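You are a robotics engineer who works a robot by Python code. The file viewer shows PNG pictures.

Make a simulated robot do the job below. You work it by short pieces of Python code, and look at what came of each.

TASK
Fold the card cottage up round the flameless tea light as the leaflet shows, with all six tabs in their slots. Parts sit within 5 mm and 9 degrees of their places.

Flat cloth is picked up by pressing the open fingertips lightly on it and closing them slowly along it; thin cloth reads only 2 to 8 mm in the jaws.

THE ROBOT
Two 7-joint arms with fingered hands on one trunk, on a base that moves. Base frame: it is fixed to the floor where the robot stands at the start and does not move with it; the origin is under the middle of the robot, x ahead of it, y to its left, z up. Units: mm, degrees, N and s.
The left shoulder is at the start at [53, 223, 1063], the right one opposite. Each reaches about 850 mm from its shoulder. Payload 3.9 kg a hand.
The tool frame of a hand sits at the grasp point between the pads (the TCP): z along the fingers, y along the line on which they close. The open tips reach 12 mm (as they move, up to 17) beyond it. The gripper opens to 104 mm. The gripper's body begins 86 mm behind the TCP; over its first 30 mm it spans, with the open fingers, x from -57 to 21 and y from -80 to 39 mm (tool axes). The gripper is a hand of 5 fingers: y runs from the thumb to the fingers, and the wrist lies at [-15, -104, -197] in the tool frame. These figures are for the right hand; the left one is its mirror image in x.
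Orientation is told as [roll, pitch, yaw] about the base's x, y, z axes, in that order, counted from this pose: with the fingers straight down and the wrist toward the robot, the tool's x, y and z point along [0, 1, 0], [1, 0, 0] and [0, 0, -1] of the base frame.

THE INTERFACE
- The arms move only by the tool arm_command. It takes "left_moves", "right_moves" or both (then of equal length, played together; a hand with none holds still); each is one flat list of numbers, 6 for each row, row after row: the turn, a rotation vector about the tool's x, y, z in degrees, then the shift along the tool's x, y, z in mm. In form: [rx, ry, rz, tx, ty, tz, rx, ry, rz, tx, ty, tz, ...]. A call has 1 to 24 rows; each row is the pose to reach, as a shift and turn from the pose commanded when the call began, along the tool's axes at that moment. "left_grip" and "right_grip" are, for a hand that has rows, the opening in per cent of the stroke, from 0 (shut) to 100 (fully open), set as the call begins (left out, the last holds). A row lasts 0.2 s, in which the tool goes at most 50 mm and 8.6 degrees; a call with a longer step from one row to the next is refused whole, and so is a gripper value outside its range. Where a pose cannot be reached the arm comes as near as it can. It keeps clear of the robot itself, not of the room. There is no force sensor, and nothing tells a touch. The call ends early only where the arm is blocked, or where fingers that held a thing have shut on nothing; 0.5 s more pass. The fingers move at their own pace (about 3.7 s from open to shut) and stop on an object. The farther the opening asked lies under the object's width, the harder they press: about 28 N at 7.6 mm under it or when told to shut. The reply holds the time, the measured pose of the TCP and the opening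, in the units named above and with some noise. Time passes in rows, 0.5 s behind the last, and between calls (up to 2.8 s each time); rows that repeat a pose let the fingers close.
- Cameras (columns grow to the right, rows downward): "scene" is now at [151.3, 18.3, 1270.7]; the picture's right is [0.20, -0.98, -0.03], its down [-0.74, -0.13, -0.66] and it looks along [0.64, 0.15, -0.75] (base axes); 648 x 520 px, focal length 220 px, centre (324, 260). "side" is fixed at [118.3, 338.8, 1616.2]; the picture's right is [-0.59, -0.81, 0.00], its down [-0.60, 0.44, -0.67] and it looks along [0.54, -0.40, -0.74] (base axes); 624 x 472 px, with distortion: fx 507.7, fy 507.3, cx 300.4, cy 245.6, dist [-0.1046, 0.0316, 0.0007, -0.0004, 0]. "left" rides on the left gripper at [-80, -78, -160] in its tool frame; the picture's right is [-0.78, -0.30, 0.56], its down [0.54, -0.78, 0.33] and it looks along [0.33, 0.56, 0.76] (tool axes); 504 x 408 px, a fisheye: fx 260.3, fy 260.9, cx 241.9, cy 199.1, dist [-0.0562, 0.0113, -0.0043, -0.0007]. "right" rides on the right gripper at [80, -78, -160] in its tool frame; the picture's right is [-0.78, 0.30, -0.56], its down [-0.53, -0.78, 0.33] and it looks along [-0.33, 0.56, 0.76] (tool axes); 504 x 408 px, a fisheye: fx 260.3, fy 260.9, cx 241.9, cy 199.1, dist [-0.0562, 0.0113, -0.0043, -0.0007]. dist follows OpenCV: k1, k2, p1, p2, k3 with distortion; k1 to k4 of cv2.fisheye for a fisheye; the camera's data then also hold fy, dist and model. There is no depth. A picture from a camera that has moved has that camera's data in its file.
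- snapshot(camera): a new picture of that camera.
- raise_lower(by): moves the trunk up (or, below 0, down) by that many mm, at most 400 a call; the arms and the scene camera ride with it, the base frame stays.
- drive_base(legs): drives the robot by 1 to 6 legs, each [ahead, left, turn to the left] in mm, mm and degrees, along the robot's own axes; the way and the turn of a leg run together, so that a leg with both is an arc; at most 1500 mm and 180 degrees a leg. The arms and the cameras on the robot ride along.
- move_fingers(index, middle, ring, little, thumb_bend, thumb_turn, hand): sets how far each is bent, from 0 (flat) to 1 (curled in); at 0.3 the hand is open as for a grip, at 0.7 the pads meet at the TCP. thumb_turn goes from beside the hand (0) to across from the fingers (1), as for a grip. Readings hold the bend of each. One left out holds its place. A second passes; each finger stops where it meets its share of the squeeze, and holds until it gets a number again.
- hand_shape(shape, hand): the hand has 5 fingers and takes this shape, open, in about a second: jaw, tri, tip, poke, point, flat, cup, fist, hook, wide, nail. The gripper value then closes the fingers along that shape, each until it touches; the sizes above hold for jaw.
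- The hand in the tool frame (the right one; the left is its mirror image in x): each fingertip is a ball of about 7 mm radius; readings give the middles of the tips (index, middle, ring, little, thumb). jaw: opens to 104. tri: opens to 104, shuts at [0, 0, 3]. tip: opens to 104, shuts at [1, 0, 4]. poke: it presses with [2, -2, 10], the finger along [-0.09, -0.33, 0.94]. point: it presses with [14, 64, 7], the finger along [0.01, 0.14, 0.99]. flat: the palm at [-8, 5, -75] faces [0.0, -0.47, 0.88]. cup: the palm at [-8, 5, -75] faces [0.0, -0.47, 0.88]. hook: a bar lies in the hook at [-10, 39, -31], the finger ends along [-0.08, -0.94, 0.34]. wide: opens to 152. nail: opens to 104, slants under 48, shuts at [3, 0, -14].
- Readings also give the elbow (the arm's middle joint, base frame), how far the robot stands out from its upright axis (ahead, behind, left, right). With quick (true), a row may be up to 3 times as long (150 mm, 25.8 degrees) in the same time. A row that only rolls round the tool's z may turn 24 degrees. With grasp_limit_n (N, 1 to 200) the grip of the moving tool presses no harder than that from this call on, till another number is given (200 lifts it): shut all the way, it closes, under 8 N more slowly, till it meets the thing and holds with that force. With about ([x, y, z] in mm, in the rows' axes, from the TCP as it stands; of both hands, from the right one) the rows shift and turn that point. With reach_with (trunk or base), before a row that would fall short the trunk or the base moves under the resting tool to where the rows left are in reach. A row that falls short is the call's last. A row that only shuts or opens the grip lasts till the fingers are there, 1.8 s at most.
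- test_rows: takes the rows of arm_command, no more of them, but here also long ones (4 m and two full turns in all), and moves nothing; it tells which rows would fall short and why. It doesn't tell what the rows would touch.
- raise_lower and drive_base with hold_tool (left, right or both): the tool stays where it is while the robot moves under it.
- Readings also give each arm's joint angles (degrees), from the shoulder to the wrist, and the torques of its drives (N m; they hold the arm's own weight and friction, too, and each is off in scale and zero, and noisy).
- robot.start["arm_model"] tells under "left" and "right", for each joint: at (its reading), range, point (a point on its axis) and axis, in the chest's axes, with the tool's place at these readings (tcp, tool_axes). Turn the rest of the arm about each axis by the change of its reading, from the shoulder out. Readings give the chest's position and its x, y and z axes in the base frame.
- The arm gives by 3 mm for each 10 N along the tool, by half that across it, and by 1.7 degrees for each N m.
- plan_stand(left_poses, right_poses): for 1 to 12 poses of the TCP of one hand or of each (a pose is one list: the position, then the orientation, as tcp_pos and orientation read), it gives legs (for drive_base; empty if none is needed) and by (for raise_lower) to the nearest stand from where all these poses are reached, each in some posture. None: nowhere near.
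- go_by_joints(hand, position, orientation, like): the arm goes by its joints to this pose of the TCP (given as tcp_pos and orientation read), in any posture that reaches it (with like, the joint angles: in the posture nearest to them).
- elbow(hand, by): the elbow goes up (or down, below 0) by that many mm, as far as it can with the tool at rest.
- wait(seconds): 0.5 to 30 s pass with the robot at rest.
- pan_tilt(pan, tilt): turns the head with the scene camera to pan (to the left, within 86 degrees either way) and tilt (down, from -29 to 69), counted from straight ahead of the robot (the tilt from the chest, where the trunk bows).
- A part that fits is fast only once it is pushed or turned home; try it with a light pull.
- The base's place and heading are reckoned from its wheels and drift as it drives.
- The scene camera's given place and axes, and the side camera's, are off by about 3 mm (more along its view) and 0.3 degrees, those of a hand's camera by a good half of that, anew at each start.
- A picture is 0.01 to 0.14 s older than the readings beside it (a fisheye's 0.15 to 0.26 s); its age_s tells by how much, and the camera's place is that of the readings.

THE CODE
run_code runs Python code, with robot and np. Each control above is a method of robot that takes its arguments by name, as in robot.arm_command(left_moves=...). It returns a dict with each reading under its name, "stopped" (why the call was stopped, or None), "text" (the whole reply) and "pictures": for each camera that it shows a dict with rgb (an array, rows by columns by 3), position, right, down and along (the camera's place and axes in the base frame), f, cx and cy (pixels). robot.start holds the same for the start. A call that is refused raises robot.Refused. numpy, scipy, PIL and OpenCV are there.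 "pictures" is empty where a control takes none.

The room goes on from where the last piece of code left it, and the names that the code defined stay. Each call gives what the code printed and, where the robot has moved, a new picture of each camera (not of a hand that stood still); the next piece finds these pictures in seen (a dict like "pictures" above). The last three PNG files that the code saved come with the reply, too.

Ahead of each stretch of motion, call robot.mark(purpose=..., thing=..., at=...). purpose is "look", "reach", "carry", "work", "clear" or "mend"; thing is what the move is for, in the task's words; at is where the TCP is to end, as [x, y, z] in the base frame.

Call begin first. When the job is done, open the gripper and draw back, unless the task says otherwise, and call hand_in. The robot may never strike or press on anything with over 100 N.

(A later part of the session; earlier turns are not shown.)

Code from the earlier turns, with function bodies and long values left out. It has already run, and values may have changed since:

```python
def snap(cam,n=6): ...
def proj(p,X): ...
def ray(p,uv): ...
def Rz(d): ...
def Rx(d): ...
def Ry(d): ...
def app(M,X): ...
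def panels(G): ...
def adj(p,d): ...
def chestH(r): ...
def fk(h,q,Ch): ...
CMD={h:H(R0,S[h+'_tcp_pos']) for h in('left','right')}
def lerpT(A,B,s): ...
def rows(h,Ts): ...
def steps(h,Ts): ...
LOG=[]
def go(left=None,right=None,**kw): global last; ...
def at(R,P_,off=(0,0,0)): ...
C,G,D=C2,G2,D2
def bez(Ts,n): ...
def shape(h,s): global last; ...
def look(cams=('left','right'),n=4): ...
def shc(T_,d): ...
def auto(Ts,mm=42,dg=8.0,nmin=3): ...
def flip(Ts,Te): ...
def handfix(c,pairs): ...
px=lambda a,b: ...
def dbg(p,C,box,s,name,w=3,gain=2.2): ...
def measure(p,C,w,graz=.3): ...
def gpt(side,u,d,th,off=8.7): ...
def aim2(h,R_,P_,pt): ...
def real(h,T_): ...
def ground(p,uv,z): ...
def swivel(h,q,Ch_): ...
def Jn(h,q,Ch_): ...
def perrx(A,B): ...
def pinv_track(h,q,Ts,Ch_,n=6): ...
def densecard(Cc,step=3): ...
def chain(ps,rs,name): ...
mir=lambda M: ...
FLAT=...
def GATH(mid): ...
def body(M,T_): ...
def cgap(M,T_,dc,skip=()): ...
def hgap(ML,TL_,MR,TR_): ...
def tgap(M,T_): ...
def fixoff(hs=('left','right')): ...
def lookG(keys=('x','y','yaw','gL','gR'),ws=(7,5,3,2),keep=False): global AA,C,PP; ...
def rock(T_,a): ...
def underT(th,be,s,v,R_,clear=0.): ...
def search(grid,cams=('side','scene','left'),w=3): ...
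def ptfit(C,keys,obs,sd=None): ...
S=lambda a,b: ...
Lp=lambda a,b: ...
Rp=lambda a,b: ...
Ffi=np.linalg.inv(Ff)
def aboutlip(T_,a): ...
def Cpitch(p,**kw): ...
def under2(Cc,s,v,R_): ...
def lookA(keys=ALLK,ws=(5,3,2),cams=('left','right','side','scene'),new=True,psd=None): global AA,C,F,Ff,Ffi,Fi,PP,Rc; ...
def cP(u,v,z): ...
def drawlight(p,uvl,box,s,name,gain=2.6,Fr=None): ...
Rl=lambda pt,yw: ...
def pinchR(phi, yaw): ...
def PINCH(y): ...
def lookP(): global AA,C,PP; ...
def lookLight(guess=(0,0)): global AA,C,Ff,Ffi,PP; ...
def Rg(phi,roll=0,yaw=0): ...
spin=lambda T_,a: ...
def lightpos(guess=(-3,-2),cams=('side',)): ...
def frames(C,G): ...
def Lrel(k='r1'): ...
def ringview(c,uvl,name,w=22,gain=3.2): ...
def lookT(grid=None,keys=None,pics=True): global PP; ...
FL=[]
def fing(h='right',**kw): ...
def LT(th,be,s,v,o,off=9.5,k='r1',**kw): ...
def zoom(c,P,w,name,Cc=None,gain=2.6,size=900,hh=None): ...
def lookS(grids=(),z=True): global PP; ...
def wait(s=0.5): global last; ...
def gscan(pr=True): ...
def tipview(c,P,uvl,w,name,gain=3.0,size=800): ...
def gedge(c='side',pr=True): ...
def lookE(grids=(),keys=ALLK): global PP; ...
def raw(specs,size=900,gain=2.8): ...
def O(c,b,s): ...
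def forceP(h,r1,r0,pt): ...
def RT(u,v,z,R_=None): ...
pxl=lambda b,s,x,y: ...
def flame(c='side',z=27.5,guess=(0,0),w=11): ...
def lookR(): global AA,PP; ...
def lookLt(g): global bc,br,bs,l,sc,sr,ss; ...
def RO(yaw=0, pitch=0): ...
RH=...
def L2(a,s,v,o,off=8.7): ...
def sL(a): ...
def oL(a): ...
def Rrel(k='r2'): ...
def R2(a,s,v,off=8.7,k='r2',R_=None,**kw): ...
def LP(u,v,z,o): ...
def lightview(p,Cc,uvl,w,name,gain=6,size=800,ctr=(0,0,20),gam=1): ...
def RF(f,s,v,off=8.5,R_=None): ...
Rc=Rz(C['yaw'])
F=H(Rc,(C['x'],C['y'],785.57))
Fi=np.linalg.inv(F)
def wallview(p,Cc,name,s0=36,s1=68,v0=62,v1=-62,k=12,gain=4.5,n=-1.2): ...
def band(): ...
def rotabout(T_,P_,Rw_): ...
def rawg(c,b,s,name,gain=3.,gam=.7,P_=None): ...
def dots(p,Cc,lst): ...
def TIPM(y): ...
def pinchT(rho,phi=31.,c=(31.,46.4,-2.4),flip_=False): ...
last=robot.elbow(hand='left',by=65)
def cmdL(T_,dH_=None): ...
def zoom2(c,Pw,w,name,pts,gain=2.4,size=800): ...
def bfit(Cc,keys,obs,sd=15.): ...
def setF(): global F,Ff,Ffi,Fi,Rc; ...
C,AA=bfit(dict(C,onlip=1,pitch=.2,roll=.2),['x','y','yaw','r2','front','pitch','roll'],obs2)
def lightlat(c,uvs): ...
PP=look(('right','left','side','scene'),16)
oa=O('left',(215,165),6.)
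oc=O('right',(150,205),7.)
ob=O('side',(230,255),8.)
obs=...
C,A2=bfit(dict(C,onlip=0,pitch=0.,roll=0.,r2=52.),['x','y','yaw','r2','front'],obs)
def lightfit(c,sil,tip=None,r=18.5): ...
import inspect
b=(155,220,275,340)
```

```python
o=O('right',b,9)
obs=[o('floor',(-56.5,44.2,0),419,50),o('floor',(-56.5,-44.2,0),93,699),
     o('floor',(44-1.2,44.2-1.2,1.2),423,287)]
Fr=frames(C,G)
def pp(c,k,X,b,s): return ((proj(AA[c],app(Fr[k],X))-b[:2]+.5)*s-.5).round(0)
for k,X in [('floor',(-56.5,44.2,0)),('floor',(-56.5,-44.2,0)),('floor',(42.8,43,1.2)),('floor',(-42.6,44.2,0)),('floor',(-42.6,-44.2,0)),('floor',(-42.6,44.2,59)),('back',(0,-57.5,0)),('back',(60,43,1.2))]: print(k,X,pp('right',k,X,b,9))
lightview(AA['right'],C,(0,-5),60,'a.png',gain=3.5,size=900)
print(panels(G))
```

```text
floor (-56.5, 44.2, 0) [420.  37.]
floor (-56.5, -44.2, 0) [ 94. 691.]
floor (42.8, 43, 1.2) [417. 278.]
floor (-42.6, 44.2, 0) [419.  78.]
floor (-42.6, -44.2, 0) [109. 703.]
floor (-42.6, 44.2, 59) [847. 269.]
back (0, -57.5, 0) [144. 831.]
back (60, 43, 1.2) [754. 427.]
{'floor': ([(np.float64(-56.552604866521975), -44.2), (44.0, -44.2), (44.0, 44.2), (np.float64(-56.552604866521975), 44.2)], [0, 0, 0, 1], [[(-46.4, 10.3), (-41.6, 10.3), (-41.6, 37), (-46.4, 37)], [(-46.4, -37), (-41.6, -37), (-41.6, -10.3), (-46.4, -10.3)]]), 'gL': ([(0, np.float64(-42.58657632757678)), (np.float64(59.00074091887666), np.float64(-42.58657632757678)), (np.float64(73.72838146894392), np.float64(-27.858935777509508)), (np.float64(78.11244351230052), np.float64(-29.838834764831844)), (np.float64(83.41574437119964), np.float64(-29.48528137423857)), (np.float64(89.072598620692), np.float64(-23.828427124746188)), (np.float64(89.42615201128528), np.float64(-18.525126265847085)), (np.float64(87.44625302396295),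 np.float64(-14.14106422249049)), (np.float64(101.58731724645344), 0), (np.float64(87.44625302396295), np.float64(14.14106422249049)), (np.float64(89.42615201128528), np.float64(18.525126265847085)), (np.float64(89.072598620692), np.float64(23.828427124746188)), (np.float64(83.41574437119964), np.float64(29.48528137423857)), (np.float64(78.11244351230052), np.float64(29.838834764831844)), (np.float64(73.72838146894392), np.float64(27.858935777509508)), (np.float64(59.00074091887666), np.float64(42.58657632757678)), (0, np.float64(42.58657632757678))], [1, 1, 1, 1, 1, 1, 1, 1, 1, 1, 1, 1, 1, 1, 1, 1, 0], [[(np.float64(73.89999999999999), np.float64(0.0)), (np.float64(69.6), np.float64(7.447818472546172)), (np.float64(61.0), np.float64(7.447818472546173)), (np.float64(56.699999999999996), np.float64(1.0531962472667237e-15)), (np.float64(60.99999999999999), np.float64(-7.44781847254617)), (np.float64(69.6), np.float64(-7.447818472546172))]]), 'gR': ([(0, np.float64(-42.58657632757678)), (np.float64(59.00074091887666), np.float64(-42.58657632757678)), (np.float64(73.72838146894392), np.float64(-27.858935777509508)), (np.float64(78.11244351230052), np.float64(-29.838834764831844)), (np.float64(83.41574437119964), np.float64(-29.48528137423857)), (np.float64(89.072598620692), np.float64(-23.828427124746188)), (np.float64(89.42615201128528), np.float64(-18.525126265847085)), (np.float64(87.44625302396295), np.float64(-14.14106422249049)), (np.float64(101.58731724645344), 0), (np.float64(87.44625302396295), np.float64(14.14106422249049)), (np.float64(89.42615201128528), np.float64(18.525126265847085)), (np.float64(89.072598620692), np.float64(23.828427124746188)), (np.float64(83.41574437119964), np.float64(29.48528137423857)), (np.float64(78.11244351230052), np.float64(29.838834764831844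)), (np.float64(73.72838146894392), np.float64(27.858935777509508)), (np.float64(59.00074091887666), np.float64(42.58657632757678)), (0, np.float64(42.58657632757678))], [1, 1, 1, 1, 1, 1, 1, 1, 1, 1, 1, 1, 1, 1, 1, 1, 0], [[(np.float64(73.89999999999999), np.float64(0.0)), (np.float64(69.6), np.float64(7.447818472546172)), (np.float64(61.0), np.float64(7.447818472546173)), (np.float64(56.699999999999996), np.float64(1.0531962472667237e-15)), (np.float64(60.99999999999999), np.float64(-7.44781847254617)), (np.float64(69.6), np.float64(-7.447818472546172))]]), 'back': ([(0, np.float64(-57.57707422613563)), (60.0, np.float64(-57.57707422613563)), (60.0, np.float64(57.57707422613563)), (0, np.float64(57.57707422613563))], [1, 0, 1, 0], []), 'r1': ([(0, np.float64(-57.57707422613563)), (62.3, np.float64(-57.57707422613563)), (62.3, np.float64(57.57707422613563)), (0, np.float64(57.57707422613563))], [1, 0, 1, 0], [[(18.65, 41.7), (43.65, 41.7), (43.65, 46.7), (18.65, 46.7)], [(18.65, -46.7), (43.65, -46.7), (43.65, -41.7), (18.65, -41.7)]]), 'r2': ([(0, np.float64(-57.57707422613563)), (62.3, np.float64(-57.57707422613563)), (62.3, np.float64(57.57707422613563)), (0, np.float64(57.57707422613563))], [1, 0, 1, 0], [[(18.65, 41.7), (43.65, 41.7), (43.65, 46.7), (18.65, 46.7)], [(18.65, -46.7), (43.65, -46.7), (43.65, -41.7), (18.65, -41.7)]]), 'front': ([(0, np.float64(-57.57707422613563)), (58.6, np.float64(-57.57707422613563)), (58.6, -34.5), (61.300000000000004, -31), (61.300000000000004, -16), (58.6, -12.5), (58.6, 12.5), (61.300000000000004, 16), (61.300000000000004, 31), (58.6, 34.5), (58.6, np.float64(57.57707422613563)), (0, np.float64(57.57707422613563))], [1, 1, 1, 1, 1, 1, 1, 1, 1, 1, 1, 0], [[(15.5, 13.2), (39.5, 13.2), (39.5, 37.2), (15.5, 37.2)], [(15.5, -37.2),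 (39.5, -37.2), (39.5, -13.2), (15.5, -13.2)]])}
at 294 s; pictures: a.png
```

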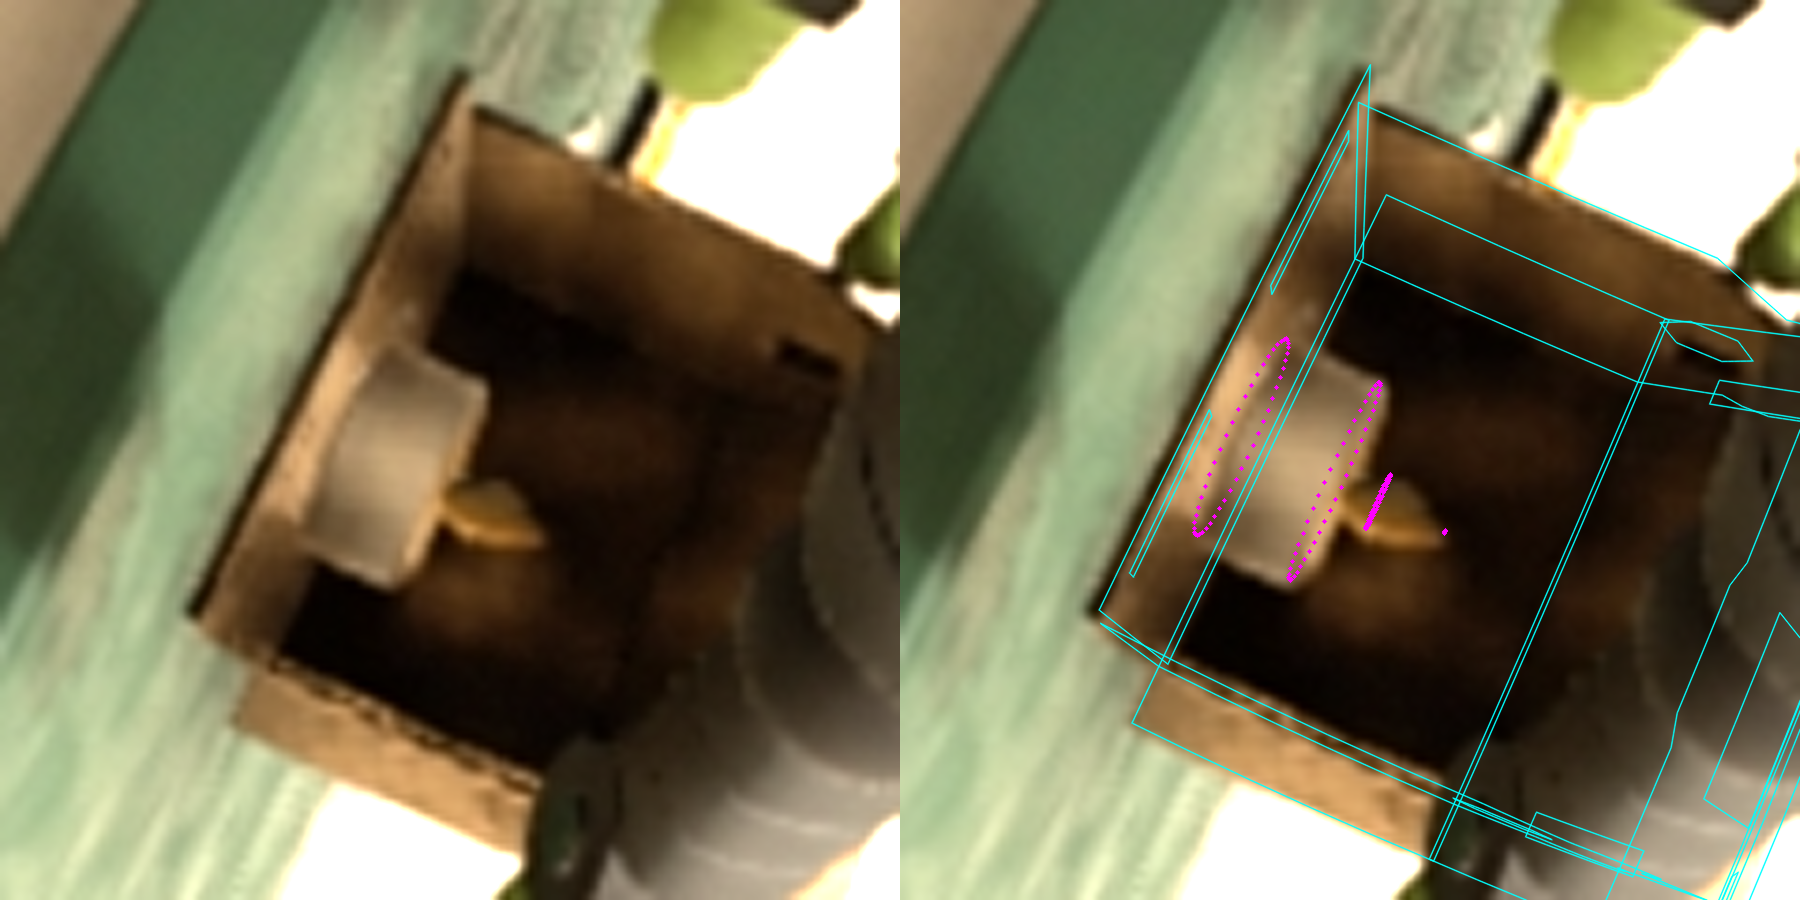

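```python
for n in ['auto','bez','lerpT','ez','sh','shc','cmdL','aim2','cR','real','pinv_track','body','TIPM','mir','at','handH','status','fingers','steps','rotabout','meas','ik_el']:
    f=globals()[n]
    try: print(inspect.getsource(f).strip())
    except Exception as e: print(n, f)
def showM(M):
    seen_={}
    for p,r,n in M: seen_.setdefault(n,[]).append((p,r))
    for n,v in seen_.items(): print(n,v[0][0].tolist(),float(v[0][1]),v[-1][0].round(1).tolist(),round(float(v[-1][1]),1))
showM(RH)
```

```text
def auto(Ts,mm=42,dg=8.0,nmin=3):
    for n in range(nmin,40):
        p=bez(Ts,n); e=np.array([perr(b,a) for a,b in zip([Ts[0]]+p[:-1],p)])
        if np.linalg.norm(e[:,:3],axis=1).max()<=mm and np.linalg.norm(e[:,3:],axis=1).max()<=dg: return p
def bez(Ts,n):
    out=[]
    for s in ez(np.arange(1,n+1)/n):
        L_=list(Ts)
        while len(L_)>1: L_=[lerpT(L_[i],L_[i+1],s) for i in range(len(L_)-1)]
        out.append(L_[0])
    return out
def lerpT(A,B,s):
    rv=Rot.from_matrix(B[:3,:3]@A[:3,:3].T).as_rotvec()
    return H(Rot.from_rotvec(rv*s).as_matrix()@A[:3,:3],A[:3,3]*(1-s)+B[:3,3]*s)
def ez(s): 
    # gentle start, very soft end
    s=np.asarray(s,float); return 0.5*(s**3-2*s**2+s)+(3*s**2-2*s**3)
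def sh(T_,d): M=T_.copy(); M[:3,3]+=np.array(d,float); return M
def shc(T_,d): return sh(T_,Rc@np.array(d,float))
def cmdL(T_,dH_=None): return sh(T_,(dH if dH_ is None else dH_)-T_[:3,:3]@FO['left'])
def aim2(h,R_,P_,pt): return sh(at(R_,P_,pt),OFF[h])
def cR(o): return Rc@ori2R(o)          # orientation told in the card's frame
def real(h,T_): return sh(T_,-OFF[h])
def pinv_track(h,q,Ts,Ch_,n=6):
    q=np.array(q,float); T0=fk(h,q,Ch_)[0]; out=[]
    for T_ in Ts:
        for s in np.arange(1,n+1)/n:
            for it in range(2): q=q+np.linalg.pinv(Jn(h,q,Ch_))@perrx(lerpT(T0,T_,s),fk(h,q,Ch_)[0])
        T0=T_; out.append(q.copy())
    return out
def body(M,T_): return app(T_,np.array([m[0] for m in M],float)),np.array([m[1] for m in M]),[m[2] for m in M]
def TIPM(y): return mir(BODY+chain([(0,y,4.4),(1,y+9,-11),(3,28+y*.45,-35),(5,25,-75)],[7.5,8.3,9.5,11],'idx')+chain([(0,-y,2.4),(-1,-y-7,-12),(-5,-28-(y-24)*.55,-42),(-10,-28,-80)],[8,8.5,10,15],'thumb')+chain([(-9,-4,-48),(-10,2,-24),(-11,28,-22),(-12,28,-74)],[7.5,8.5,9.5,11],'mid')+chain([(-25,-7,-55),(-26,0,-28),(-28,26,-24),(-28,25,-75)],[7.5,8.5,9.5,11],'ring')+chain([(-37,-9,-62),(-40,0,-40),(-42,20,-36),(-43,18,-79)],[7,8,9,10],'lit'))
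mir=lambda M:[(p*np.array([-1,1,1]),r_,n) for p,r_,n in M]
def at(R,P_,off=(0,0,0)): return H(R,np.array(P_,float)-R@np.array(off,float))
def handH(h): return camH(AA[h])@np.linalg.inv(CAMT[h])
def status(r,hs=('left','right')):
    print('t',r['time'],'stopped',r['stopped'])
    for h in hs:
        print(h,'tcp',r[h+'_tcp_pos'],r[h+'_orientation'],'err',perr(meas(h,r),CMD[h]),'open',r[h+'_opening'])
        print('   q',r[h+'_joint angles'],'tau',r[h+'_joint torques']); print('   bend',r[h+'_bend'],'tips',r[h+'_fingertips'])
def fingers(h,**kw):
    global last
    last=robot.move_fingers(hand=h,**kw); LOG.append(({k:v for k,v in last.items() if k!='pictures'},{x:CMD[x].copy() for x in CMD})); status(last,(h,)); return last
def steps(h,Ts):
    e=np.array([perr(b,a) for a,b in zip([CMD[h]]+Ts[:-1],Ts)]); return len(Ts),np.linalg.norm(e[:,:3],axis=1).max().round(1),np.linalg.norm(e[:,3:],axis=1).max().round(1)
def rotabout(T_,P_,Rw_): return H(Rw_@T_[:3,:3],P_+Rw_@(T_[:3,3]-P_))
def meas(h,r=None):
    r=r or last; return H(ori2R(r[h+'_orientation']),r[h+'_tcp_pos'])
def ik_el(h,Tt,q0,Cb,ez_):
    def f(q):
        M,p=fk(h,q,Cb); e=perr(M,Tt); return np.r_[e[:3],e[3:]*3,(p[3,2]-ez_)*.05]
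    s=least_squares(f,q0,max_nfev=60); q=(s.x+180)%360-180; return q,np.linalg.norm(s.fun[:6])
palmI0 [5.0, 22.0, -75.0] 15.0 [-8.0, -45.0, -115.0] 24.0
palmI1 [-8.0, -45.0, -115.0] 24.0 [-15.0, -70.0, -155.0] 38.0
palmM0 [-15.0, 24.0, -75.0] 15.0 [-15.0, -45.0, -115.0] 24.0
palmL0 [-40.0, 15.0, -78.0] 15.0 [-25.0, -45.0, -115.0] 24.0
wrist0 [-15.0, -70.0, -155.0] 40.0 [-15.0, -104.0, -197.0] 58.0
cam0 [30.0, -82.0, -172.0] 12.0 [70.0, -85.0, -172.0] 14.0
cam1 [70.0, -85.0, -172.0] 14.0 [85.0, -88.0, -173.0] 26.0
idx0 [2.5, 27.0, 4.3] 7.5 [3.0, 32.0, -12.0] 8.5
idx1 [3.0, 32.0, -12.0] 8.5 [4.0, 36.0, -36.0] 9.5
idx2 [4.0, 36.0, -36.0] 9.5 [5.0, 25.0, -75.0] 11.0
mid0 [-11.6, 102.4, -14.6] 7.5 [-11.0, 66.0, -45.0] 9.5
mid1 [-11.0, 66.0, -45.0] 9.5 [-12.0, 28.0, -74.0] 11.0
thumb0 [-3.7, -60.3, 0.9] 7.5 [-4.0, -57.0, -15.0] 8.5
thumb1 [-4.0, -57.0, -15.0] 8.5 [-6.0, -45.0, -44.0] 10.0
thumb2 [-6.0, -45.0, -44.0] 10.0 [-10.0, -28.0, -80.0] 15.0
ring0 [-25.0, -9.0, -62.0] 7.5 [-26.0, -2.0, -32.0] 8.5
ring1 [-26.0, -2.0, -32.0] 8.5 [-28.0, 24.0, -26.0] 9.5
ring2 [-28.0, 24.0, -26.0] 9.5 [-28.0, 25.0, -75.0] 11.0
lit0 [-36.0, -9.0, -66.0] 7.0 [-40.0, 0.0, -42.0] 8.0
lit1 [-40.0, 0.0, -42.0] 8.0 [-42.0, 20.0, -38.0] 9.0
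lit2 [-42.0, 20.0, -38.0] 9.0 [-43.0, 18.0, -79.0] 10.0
at 294 s; pictures: none, as the robot has not moved
```

```python
dc=densecard(C)
ridge=app(Fi,frames(C,G)['r2'][:3,3]); print('ridge',ridge)
for o_ in [(-30,-16,-88),(-20,-16,-88),(-15,-10,-88)]:
    T_=LP(ridge[0]+1,22,ridge[2]+9,o_); Tr=real('left',T_)
    print(o_,'tips',app(Fi@Tr,np.array([[-12,95,-23],[10,105,-19],[31,97,-24],[55,75,-37],[-40,56,-47],[-80,-78,-160]])).round(0).tolist(),cgap(FLAT,Tr,dc,skip=('idx0',)),cgap(FLAT,Tr,densecard(dict(C,r2=5,front=5)),skip=('idx0',)),cgap(FLAT,Tr,densecard(dict(C,r2=5,front=5))),tgap(FLAT,Tr))
# thumb tip vs bend from the log
tb=sorted({(r['right_bend'][4],tuple(r['right_fingertips'][4])) for r,_ in LOG if r['right_bend'][5]>.95})
for b_,t_ in tb[::max(1,len(tb)//25)]: print(b_,t_)
ib=sorted({(r['right_bend'][0],tuple(r['right_fingertips'][0])) for r,_ in LOG})
for b_,t_ in ib[::max(1,len(ib)//15)]+ib[-1:]: print('i',b_,t_)
print(FL[-8:])
```

```text
ridge [  0.1   -0.   104.21]
(-30, -16, -88) tips [[1.0, 22.0, 113.0], [19.0, 9.0, 101.0], [39.0, 16.0, 93.0], [66.0, 37.0, 87.0], [-13.0, 68.0, 135.0], [3.0, 230.0, 212.0]] (2.8, 'mid0', 'r1') (2.8, 'mid0', 'r1') (-3.7, 'idx0', 'r2') (80, 'lit0', 133, 'palmL0')
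(-20, -16, -88) tips [[1.0, 22.0, 113.0], [21.0, 10.0, 105.0], [42.0, 18.0, 100.0], [68.0, 41.0, 98.0], [-18.0, 68.0, 133.0], [-23.0, 229.0, 211.0]] (6.7, 'mid0', 'r1') (4.3, 'thumb0', 'r2') (-3.5, 'idx0', 'r2') (91, 'lit0', 144, 'lit1')
(-15, -10, -88) tips [[1.0, 22.0, 113.0], [22.0, 11.0, 105.0], [43.0, 20.0, 103.0], [69.0, 43.0, 105.0], [-21.0, 65.0, 136.0], [-36.0, 217.0, 230.0]] (7.5, 'mid0', 'r1') (3.1, 'thumb0', 'r2') (-3.4, 'idx0', 'r2') (96, 'ring0', 149, 'lit0')
0.0 (-0.3, -84.0, -15.0)
0.1 (0.4, -71.1, -3.7)
0.3 (0.8, -59.3, 1.5)
0.35 (-3.7, -60.3, 0.9)
0.36 (-3.7, -60.3, 0.9)
0.36 (-1.6, -47.6, 3.4)
0.37 (-2.5, -52.8, 1.8)
0.37 (-2.5, -51.4, 3.2)
0.37 (-2.4, -53.6, 1.8)
0.37 (-2.2, -53.2, 2.0)
0.38 (-3.0, -49.2, 3.0)
0.38 (-2.2, -52.3, 2.5)
0.4 (-1.2, -49.6, 1.1)
0.41 (0.0, -41.9, 4.0)
0.42 (0.0, -47.1, 2.3)
0.43 (-1.6, -44.1, 2.3)
0.43 (-0.9, -42.2, 2.1)
0.43 (1.3, -46.2, 3.1)
0.44 (-0.5, -42.8, 3.0)
0.44 (-0.2, -37.0, 4.5)
0.44 (-0.1, -41.1, 3.0)
0.44 (0.8, -42.3, 3.8)
0.44 (1.2, -41.9, 2.2)
0.45 (-0.7, -40.5, 2.5)
0.45 (0.6, -26.5, -15.1)
0.46 (0.1, -39.2, 3.0)
0.46 (0.9, -41.1, 3.3)
0.47 (-1.1, -41.4, 2.1)
0.5 (1.4, -16.2, -15.6)
0.5 (2.1, -20.6, -14.0)
0.5 (3.0, -13.5, -15.7)
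0.55 (0.1, -30.9, 2.5)
0.63 (-1.0, -17.0, 2.8)
1.0 (6.3, -3.7, -40.7)
i 0.3 (5.2, 57.9, 3.3)
i 0.55 (5.2, 26.1, 3.1)
i 0.56 (5.6, 24.9, 5.7)
i 0.58 (5.9, 20.8, 5.4)
i 0.6 (6.1, 18.7, 4.3)
i 0.62 (6.7, 20.6, 1.5)
i 0.63 (6.7, 19.8, 0.0)
i 0.65 (7.1, 13.9, 2.8)
i 0.66 (6.6, 12.8, 4.3)
i 0.68 (1.8, 2.7, 3.9)
i 0.69 (1.8, 3.1, 3.6)
i 0.69 (6.4, 9.1, 3.7)
i 0.7 (5.7, 5.7, 3.2)
i 0.7 (7.0, 7.5, 3.2)
i 0.71 (5.3, 5.4, 3.1)
i 0.72 (5.7, 3.2, 1.0)
i 0.91 (5.0, -14.2, -42.1)
i 1.0 (6.1, -6.0, -58.2)
[(199.7, {'thumb_bend': 0.389}), (201.9, {'middle': 0.318}), (205.4, {'middle': 0.309}), (207.7, {'middle': 0.314}), (219.4, {'index': 0.62, 'middle': 0.03, 'thumb_bend': 0.28}), (224.8, {'index': 0.72}), (230.1, {'index': 0.55}), (263.1, {'thumb_bend': 0.08})]
at 294 s; pictures: none, as the robot has not moved
```

```python
TH=np.array([-3,-66,-1.])
keep=lambda M,ks:[m for m in M if m[2][:3] not in ks]
RTH=keep(RH,('idx','thu'))+chain([TH,(-4,-61,-17),(-6,-47,-45),(-10,-28,-80)],[7.8,9,11,16],'thumb')+chain([(6,-6,-58),(5,0,-30),(5,25,-25),(5,25,-75)],[7.5,8.5,9.5,11],'idx')
B0=np.array([[0,0,1.],[0,1,0],[-1,0,0]])
def RA(yaw,pitch,roll=0): return Rc@Rz(yaw)@Ry(pitch)@Rx(roll)@B0   # card-relative; pitch>0 fingers down; roll>0 raises the finger side
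print((Rc.T@RA(-6,25,-4)).round(2))
def TT(u,v,z,R_): return at(R_,app(F,[u,v,z]),TH)
for yaw in(5,15):
  for p_ in (18,25,32):
    for rl in (0,-10):
        T_=TT(-12,-28,13,RA(yaw,p_,rl))
        print(yaw,p_,rl,'cam',app(Fi@T_,[80,-78,-160]).round(0),tgap(keep(RTH,('thu',)),T_),[ (a,)+cgap(RTH,T_,densecard(dict(C,r2=a,front=13)),skip=('thumb0',)) for a in (35,25,18)])
```

```text
[[-0.43  0.07  0.9 ]
 [-0.03  1.   -0.09]
 [-0.9  -0.06 -0.42]]
5 18 0 cam [-187.  -55.  -17.] (4, 'idx1', 130, 'wrist0') [(35, -9.5, 'ring1', 'gL'), (25, -9.5, 'ring1', 'gL'), (18, -9.5, 'ring1', 'gL')]
5 18 -10 cam [-185.  -69.  -14.] (-10, 'idx1', 132, 'wrist0') [(35, -7.9, 'idx1', 'floor'), (25, -7.9, 'idx1', 'floor'), (18, -7.9, 'idx1', 'floor')]
5 25 0 cam [-189.  -56.    5.] (7, 'idx1', 131, 'wrist0') [(35, -9.3, 'ring1', 'gL'), (25, -9.3, 'ring1', 'gL'), (18, -9.3, 'ring1', 'gL')]
5 25 -10 cam [-187.  -70.    8.] (-6, 'idx1', 132, 'wrist0') [(35, -7.6, 'wrist0', 'front'), (25, -7.5, 'lit1', 'gL'), (18, -7.5, 'lit1', 'gL')]
5 32 0 cam [-189.  -56.   27.] (10, 'idx1', 131, 'wrist0') [(35, -23.8, 'wrist0', 'front'), (25, -11.1, 'wrist0', 'front'), (18, -8.6, 'lit1', 'gL')]
5 32 -10 cam [-186.  -70.   30.] (-3, 'mid0', 133, 'wrist0') [(35, -24.0, 'wrist0', 'front'), (25, -13.4, 'wrist0', 'front'), (18, -7.6, 'lit1', 'gL')]
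15 18 0 cam [-180.  -85.  -17.] (4, 'idx1', 110, 'wrist0') [(35, -2.3, 'ring1', 'gL'), (25, -2.3, 'ring1', 'gL'), (18, -2.3, 'ring1', 'gL')]
15 18 -10 cam [-175.  -99.  -14.] (-10, 'idx1', 112, 'wrist0') [(35, -4.4, 'idx1', 'floor'), (25, -4.4, 'idx1', 'floor'), (18, -4.4, 'idx1', 'floor')]
15 25 0 cam [-182.  -86.    5.] (7, 'idx1', 111, 'wrist0') [(35, -8.4, 'wrist0', 'front'), (25, -6.1, 'ring1', 'gL'), (18, -6.1, 'ring1', 'gL')]
15 25 -10 cam [-177.  -99.    8.] (-6, 'idx1', 113, 'wrist0') [(35, -9.0, 'wrist0', 'front'), (25, -1.8, 'idx1', 'floor'), (18, -1.8, 'idx1', 'floor')]
15 32 0 cam [-182.  -86.   27.] (10, 'idx1', 114, 'wrist0') [(35, -26.2, 'wrist0', 'front'), (25, -10.6, 'wrist0', 'front'), (18, -8.7, 'ring1', 'gL')]
15 32 -10 cam [-176.  -99.   30.] (-3, 'mid0', 116, 'wrist0') [(35, -27.0, 'wrist0', 'front'), (25, -12.7, 'wrist0', 'front'), (18, -2.1, 'ring1', 'gL')]
at 294 s; pictures: none, as the robot has not moved
```

```python
TH=np.array([-5.4,-75.4,-6.4])
RTH=keep(RH,('idx','thu'))+chain([TH,(-6,-67,-21),(-7,-50,-47),(-10,-28,-80)],[7.8,9,11,16],'thumb')+chain([(6,21.5,5),(5,29,-11),(5,35,-35),(5,25,-75)],[7.5,8.5,9.5,11],'idx')
def tr(h,Ts):
    r=robot.test_rows(**{h+'_moves':rows(h,Ts)}); return r['text'][:260]
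print([ (j['range']) for j in robot.start['arm_model']['right']['joints']] if 'joints' in robot.start['arm_model']['right'] else robot.start['arm_model']['right'].keys())
q0=last['right_joint angles']; Chn=chestH(last)
for yaw in(22,28):
  for p_ in (25,30):
    for rl in (9,):
        T_=TT(-12,-28,13,RA(yaw,p_,rl))
        q=pinv_track('right',q0,[T_],Chn,n=20)[-1]
        print(yaw,p_,rl,'cam',app(Fi@T_,[80,-78,-160]).round(0),tgap(keep(RTH,('thu',)),T_),[ (a,)+cgap(RTH,T_,densecard(dict(C,r2=a,front=13)),skip=('thumb0','thumb1')) for a in (35,28,20)])
        print('    q',q.round(0),'elbow',fk('right',q,Chn)[1][3].round(0),tr('right',[T_]))
```

```text
dict_keys(['at', 'range', 'point', 'axis', 'slides', 'tcp', 'tool_axes'])
22 25 9 cam [-178.  -84.    1.] (5, 'idx0', 96, 'wrist0') [(35, -6.6, 'wrist0', 'front'), (28, -4.6, 'ring1', 'gL'), (20, -4.6, 'ring1', 'gL')]
    q [  81.   29. -104.  112.  -23.   -5.   24.] elbow [ 415. -392.  968.] every row is in reach
right fingertips at the last pose, as now bent (base frame): [[550.0, 104.0, 798.0], [500.0, 161.0, 833.0], [531.0, 45.0, 850.0], [533.0, 43.0, 861.0], [599.0, 19.0, 799.0]]
22 30 9 cam [-179.  -84.   16.] (4, 'idx0', 98, 'wrist0') [(35, -18.8, 'wrist0', 'front'), (28, -8.1, 'ring1', 'gL'), (20, -8.1, 'ring1', 'gL')]
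    q [  88.   27. -109.  111.  -13.   -6.   22.] elbow [ 429. -384.  998.] every row is in reach
right fingertips at the last pose, as now bent (base frame): [[550.0, 104.0, 797.0], [502.0, 163.0, 832.0], [534.0, 48.0, 853.0], [538.0, 46.0, 864.0], [599.0, 19.0, 799.0]]
28 25 9 cam [-172. -101.    1.] (5, 'idx0', 84, 'wrist0') [(35, -1.0, 'wrist0', 'front'), (28, 3.2, 'ring1', 'gL'), (20, 3.2, 'ring1', 'gL')]
    q [  81.   30. -103.  110.  -23.    4.   22.] elbow [ 410. -399.  967.] every row is in reach
right fingertips at the last pose, as now bent (base frame): [[541.0, 98.0, 798.0], [485.0, 150.0, 833.0], [528.0, 38.0, 850.0], [531.0, 36.0, 861.0], [599.0, 19.0, 799.0]]
28 30 9 cam [-172. -101.   16.] (4, 'idx0', 87, 'wrist0') [(35, -11.3, 'wrist0', 'front'), (28, -1.3, 'wrist0', 'front'), (20, 0.0, 'ring1', 'gL')]
    q [  88.   28. -109.  109.  -14.    3.   21.] elbow [ 426. -390. 1001.] every row is in reach
right fingertips at the last pose, as now bent (base frame): [[541.0, 98.0, 797.0], [487.0, 152.0, 832.0], [532.0, 41.0, 853.0], [535.0, 40.0, 864.0], [599.0, 19.0, 799.0]]
at 294 s; pictures: scene, side
```

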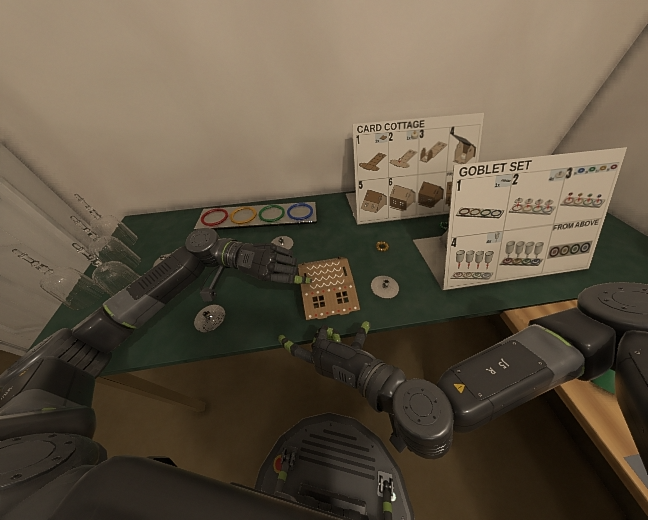

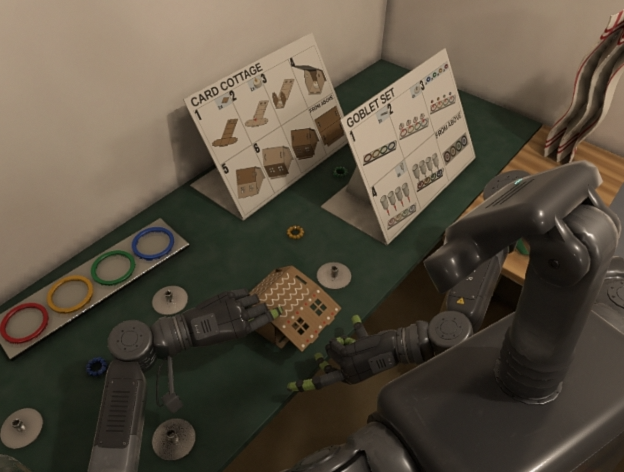

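```python
def TU(a,f,s,v,R_,off=9.0): return at(R_,app(frames(dict(C,r2=a,front=f),G)['front'],[s,v,off]),TH)
Lpin=LP(2.5,22,112.6,(-30,-16,-88)); Lhov=shc(Lpin,(0,8,35))
cur=CMD['left']
pL=auto([cur,shc(cur,(0,45,4)),shc(lerpT(cur,Lhov,.4),(0,40,10)),Lhov],mm=35)
qs=pinv_track('left',last['left_joint angles'],pL,Chn)
for T_,q in zip(pL,qs): print(app(Fi,T_[:3,3]).round(0),cgap(TIPM(35),real('left',T_),dc),tgap(TIPM(35),real('left',T_)),q.round(0),fk('left',q,Chn)[1][3].round(0))
print(tr('left',pL)); print(robot.start['arm_model']['left']['range'],robot.start['arm_model']['right']['range'])
arc=[(54.6,15.6,18),(45,10,16),(35,8,14),(25,8,12),(15,8,10),(7,8,8)]
Ts=[TU(a,f,47,3,RA(28,p_,6)) for a,f,p_ in arc]
qs=pinv_track('right',q0,Ts,Chn,n=10)
for (a,f,p_),T_,q in zip(arc,Ts,qs): print(a,app(Fi@T_,TH).round(0),cgap(RTH,T_,densecard(dict(C,r2=a,front=f)),skip=('thumb0',)),tgap(RTH,T_),hgap(FLAT,real('left',Lpin),RTH,T_),q.round(0))
print(tr('right',Ts))
```

```text
[-23.  61.  90.] (11.7, 'idx0', 'r2') (57, 'cam1', 34, 'cam1') [  36.   55.  -31.  102.  145.  -69. -117.] [346. 472. 895.]
[-22.  67.  90.] (12.3, 'idx0', 'r2') (59, 'cam1', 35, 'cam1') [  35.   56.  -30.  102.  145.  -69. -117.] [343. 476. 898.]
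[-22.  73.  91.] (13.0, 'idx0', 'r2') (62, 'cam1', 38, 'cam1') [  35.   57.  -30.  102.  146.  -69. -116.] [340. 480. 902.]
[-21.  81.  92.] (14.3, 'idx0', 'r2') (68, 'thumb0', 43, 'cam1') [  34.   59.  -30.  102.  147.  -69. -115.] [337. 485. 908.]
[-20.  88.  93.] (17.0, 'idx0', 'r2') (68, 'thumb0', 52, 'cam1') [  35.   60.  -30.  103.  147.  -69. -112.] [334. 490. 915.]
[-19.  94.  93.] (20.0, 'idx0', 'r2') (69, 'thumb0', 64, 'cam1') [  35.   62.  -30.  103.  147.  -68. -108.] [332. 496. 923.]
[-17. 100.  94.] (22.5, 'idx0', 'r2') (69, 'thumb0', 79, 'cam1') [  36.   64.  -32.  103.  147.  -67. -103.] [332. 500. 932.]
[-15. 105.  94.] (24.0, 'idx0', 'r2') (69, 'thumb0', 96, 'cam1') [ 38.  65. -33. 103. 146. -66. -97.] [333. 504. 941.]
[-12. 109.  94.] (24.3, 'idx0', 'r2') (70, 'thumb0', 114, 'cam1') [ 41.  66. -35. 103. 145. -66. -89.] [336. 506. 950.]
[-10. 112.  94.] (23.4, 'idx0', 'r2') (71, 'thumb0', 132, 'cam1') [ 44.  67. -38. 103. 142. -66. -80.] [341. 506. 956.]
[ -7. 114.  94.] (21.6, 'idx0', 'r2') (72, 'thumb0', 142, 'thumb0') [ 48.  67. -40. 103. 140. -66. -71.] [347. 505. 962.]
[ -4. 115.  93.] (19.2, 'idx0', 'r2') (73, 'thumb0', 140, 'thumb0') [ 51.  66. -43. 102. 137. -67. -62.] [355. 503. 965.]
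[ -2. 115.  92.] (16.8, 'idx0', 'r2') (74, 'thumb0', 139, 'thumb0') [ 55.  65. -45. 100. 135. -69. -54.] [363. 499. 968.]
[  0. 115.  91.] (14.9, 'idx0', 'r2') (75, 'thumb0', 139, 'thumb0') [ 57.  64. -48.  99. 133. -70. -47.] [370. 495. 969.]
[  2. 115.  90.] (13.0, 'idx0', 'r2') (76, 'thumb0', 140, 'thumb0') [ 59.  63. -49.  98. 131. -71. -42.] [376. 492. 971.]
[  3. 115.  89.] (11.6, 'idx0', 'r2') (77, 'thumb0', 140, 'thumb0') [ 61.  63. -50.  97. 130. -72. -38.] [381. 490. 971.]
[  4. 115.  89.] (11.0, 'idx0', 'r2') (77, 'thumb0', 141, 'thumb0') [ 61.  62. -50.  97. 130. -73. -37.] [382. 489. 972.]
every row is in reach
left fingertips at the last pose, as now bent (base frame): [[583.0, 126.0, 883.0], [600.0, 181.0, 911.0], [617.0, 189.0, 909.0], [630.0, 195.0, 909.0], [564.0, 190.0, 865.0]]
[[-66.0, 170.0], [-23.0, 147.0], [-147.0, 147.0], [2.0, 144.0], [-164.0, 164.0], [-115.0, 115.0], [-172.0, 172.0]] [[-66.0, 170.0], [-23.0, 147.0], [-147.0, 147.0], [2.0, 144.0], [-164.0, 164.0], [-115.0, 115.0], [-172.0, 172.0]]
54.6 [-100.    3.   66.] (-7.1, 'thumb1', 'front') (55, 'idx0', 173, 'thumb0') (97, 'idx0', 'thumb0') [  85.   33. -109.  131.  -29.  -15.   21.]
45 [-107.    3.   88.] (-6.9, 'thumb1', 'front') (76, 'idx0', 182, 'thumb0') (97, 'idx0', 'thumb0') [  86.   34. -109.  134.  -29.  -17.   21.]
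35 [-109.    3.  108.] (-3.6, 'thumb1', 'front') (97, 'idx0', 190, 'thumb0') (96, 'idx0', 'thumb0') [  88.   34. -108.  136.  -28.  -17.   21.]
25 [-106.    3.  127.] (-0.6, 'thumb1', 'front') (116, 'idx0', 198, 'thumb0') (95, 'idx0', 'thumb0') [  89.   35. -106.  137.  -28.  -17.   21.]
15 [-101.    3.  145.] (2.4, 'thumb1', 'front') (135, 'idx0', 206, 'thumb0') (94, 'idx0', 'thumb0') [  90.   35. -104.  137.  -28.  -17.   22.]
7 [-94.   3. 159.] (4.7, 'thumb1', 'front') (149, 'idx0', 212, 'thumb0') (91, 'thumb0', 'thumb0') [  90.   35. -102.  136.  -29.  -16.   22.]
every row is in reach
right fingertips at the last pose, as now bent (base frame): [[453.0, 106.0, 942.0], [388.0, 152.0, 970.0], [430.0, 38.0, 978.0], [430.0, 35.0, 990.0], [512.0, 27.0, 944.0]]
at 294 s; pictures: scene, side
```

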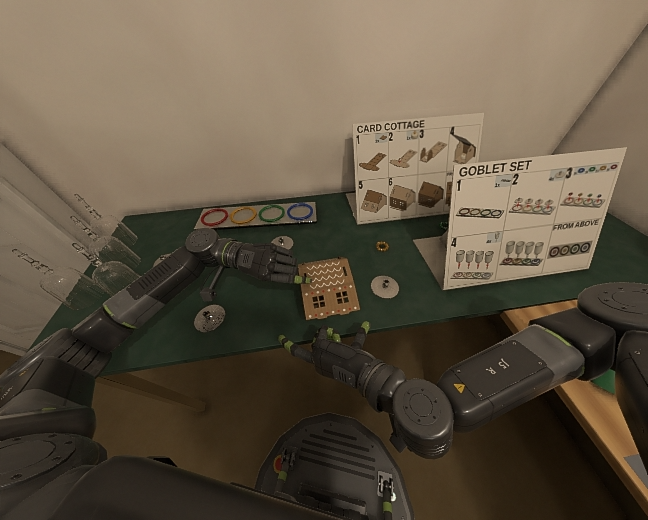

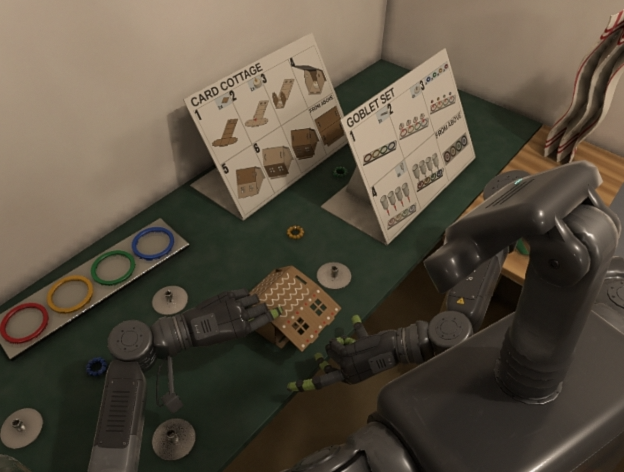

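```python
TOFF=np.array([-5.,2,2])
def TC(T_): return shc(T_,-TOFF)
Rpre=TC(TT(-103,3,47,RA(28,12,6)))
pR=bez([CMD['right'],shc(lerpT(CMD['right'],Rpre,.6),(-15,0,-3)),Rpre],len(pL))
print([cgap(RTH,shc(T_,TOFF),dc)[0] for T_ in pR],[tgap(RTH,T_)[0] for T_ in pR],steps('right',pR))
if min(cgap(RTH,shc(T_,TOFF),dc)[0] for T_ in pR)>4 and min(tgap(RTH,T_)[0] for T_ in pR)>8:
    robot.mark(purpose='mend',thing='flameless tea light',at=Rpre[:3,3].tolist())
    go(left=pL,right=pR); shape('left','flat'); lookR()
    for c,n in (('side','a'),('right','b'),('left','c')):
        a=PP[c]['rgb']; rawg(c,(0,0,a.shape[1],a.shape[0]),2,n+'.png',gain=1.6,gam=.7)
```

```text
[25.9, 28.2, 27.1, 25.8, 24.1, 20.7, 17.9, 16.0, 14.5, 13.0, 12.1, 12.2, 11.0, 9.8, 8.9, 8.4, 8.2] [23, 23, 24, 25, 25, 26, 27, 28, 29, 30, 31, 32, 33, 34, 34, 34, 35] (17, np.float64(5.1), np.float64(2.9))
t 298.3 stopped None
left tcp [574.9, 161.0, 876.3] [-29.9, -16.1, -72.9] err [-1.23  0.33  1.79 -0.07 -0.12  0.  ] open 55.1
   q [61.5, 63.1, -50.6, 98.2, 130.1, -72.1, -36.7] tau [12.75, 5.96, 6.49, 1.9, 1.0, 0.41, -0.13]
   bend [0.49, 0.93, 0.95, 0.96, 0.48, 1.0] tips [[0.4, 33.8, 4.6], [8.2, -3.7, -47.0], [25.2, -6.6, -55.6], [36.8, -8.9, -61.5], [0.1, -35.7, 3.4]]
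right tcp [461.5, 83.1, 832.3] [-77.8, -6.0, 131.5] err [ 0.53 -0.97  0.6   0.01  0.19 -0.36] open 82.8
   q [72.6, 35.6, -104.3, 127.7, -49.2, -11.0, 27.5] tau [8.23, -0.73, 4.91, 2.81, -0.32, -0.21, 0.15]
   bend [0.58, 0.03, 1.0, 1.0, 0.07, 0.99] tips [[6.3, 21.7, 4.7], [-11.6, 102.4, -14.6], [-24.8, -9.4, -62.1], [-35.8, -9.6, -66.7], [-5.4, -75.4, -6.4]]
t 299.2 stopped None
left tcp [574.8, 160.7, 876.3] [-29.9, -16.1, -72.9] err [-1.33  0.03  1.79 -0.07 -0.12  0.  ] open 96.1
   q [61.5, 63.1, -50.6, 98.2, 130.1, -72.1, -36.8] tau [13.27, 5.86, 6.64, 1.5, 1.13, 0.44, -0.16]
   bend [0.05, 0.02, 0.05, 0.15, 0.34, 0.14] tips [[-11.3, 91.7, -20.2], [11.0, 102.9, -17.0], [33.0, 91.5, -18.1], [56.3, 66.7, -28.6], [-45.7, 54.4, -47.0]]
at 299 s; pictures: scene, right, left, side, a.png, b.png, c.png
```

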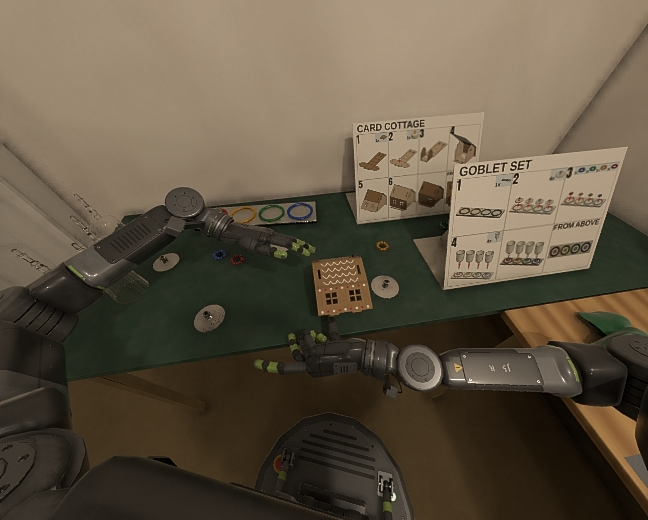

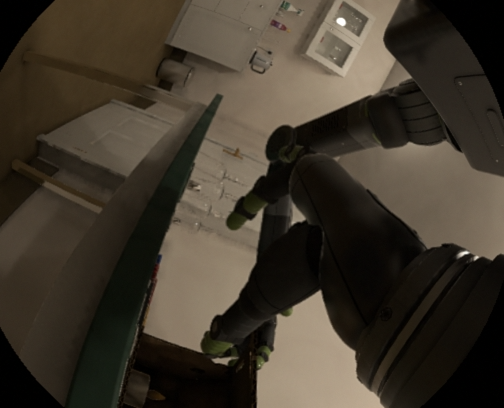

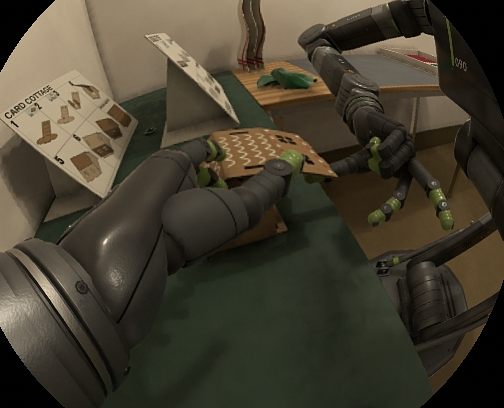

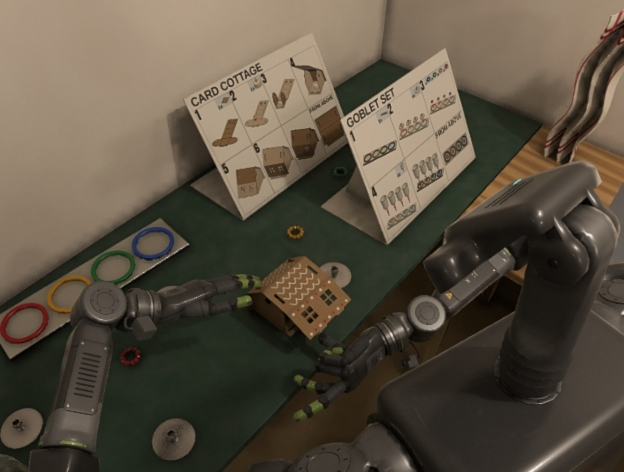

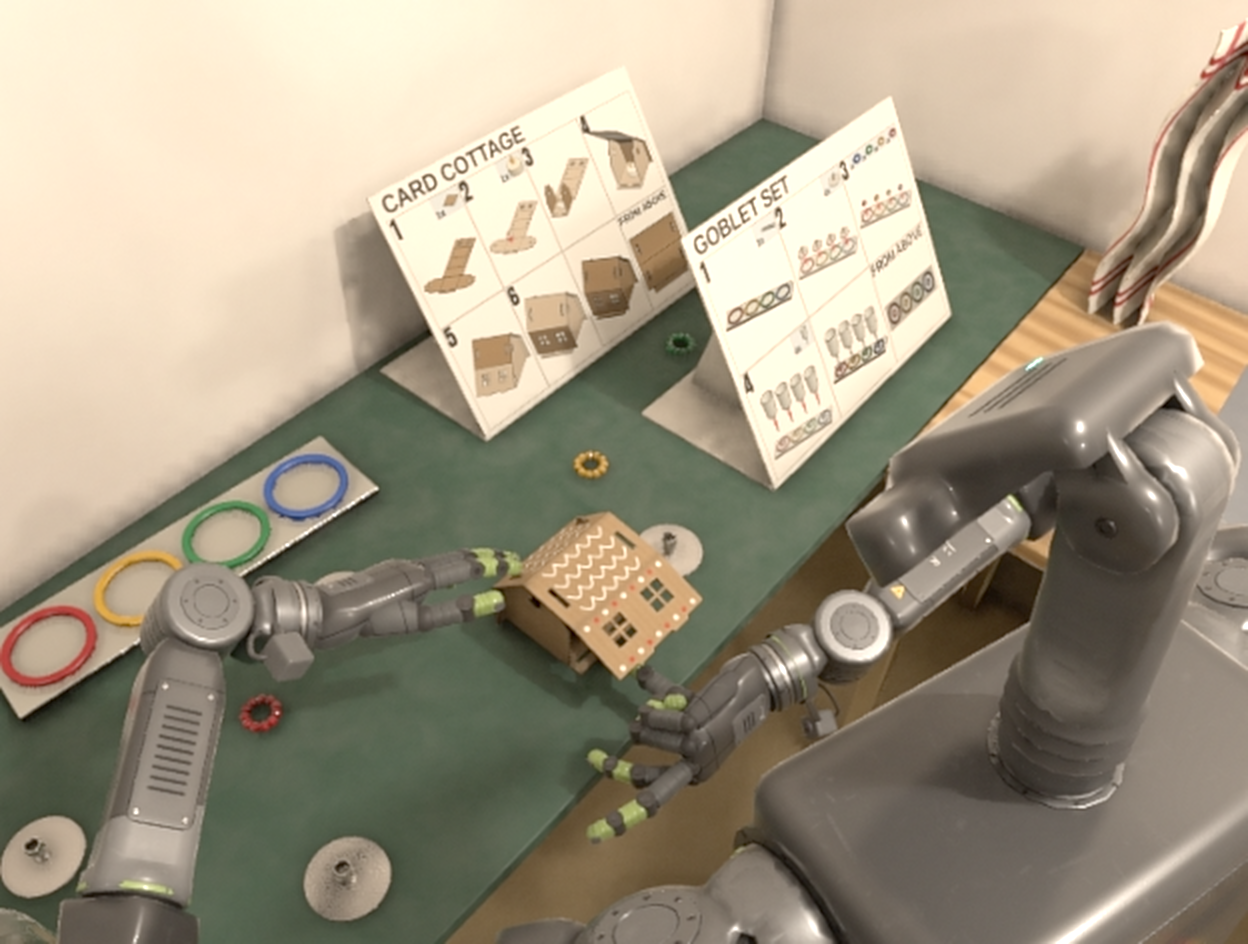

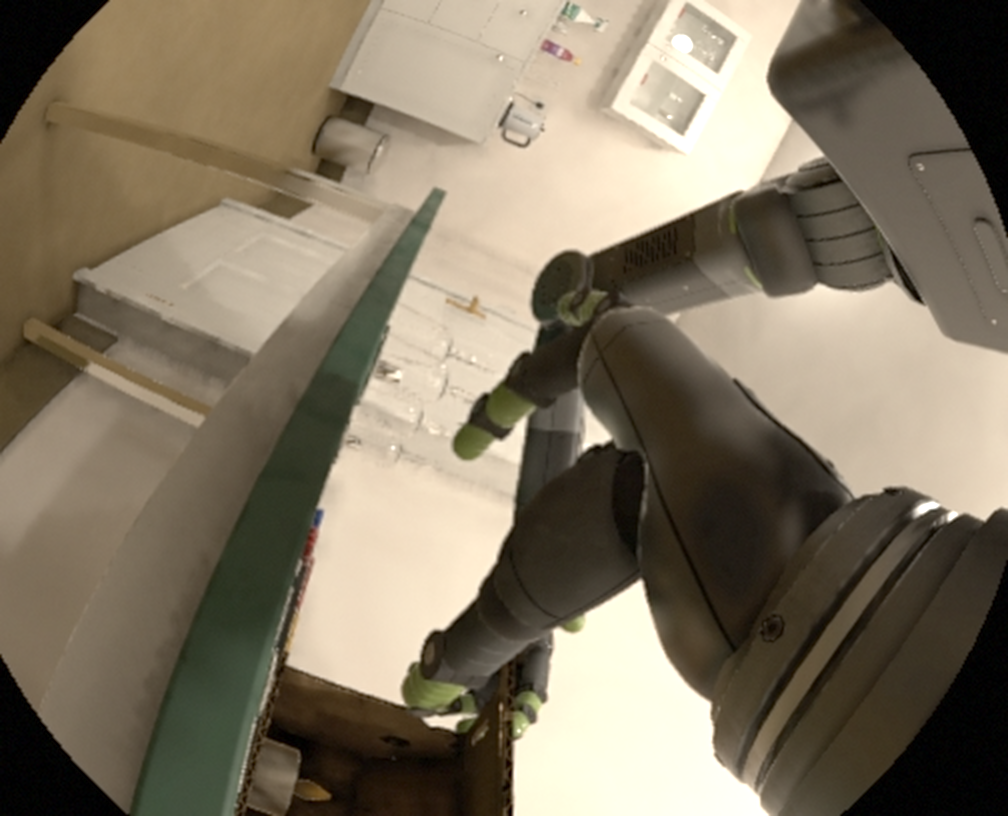

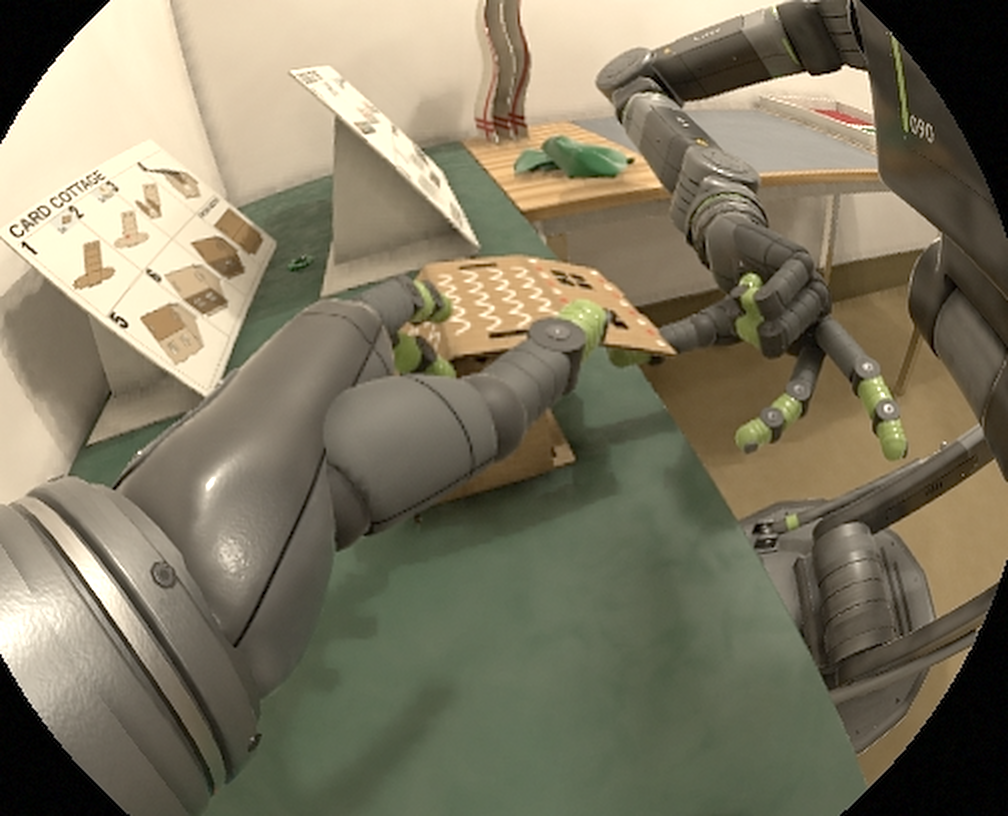

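```python
PP=look(('left','right','side','scene'),8); AA={c:adj(PP[c],D[c]) for c in PP}
bs=(240,245,360,350); rawg('side',bs,9,'a.png',gain=1.7,gam=.8)
bl=(195,115,355,275); rawg('left',bl,6,'b.png',gain=2,gam=.7)
br=(105,308,285,408); rawg('right',br,7,'c.png',gain=4,gam=.6)
```

```text
at 299 s; pictures: a.png, b.png, c.png
```

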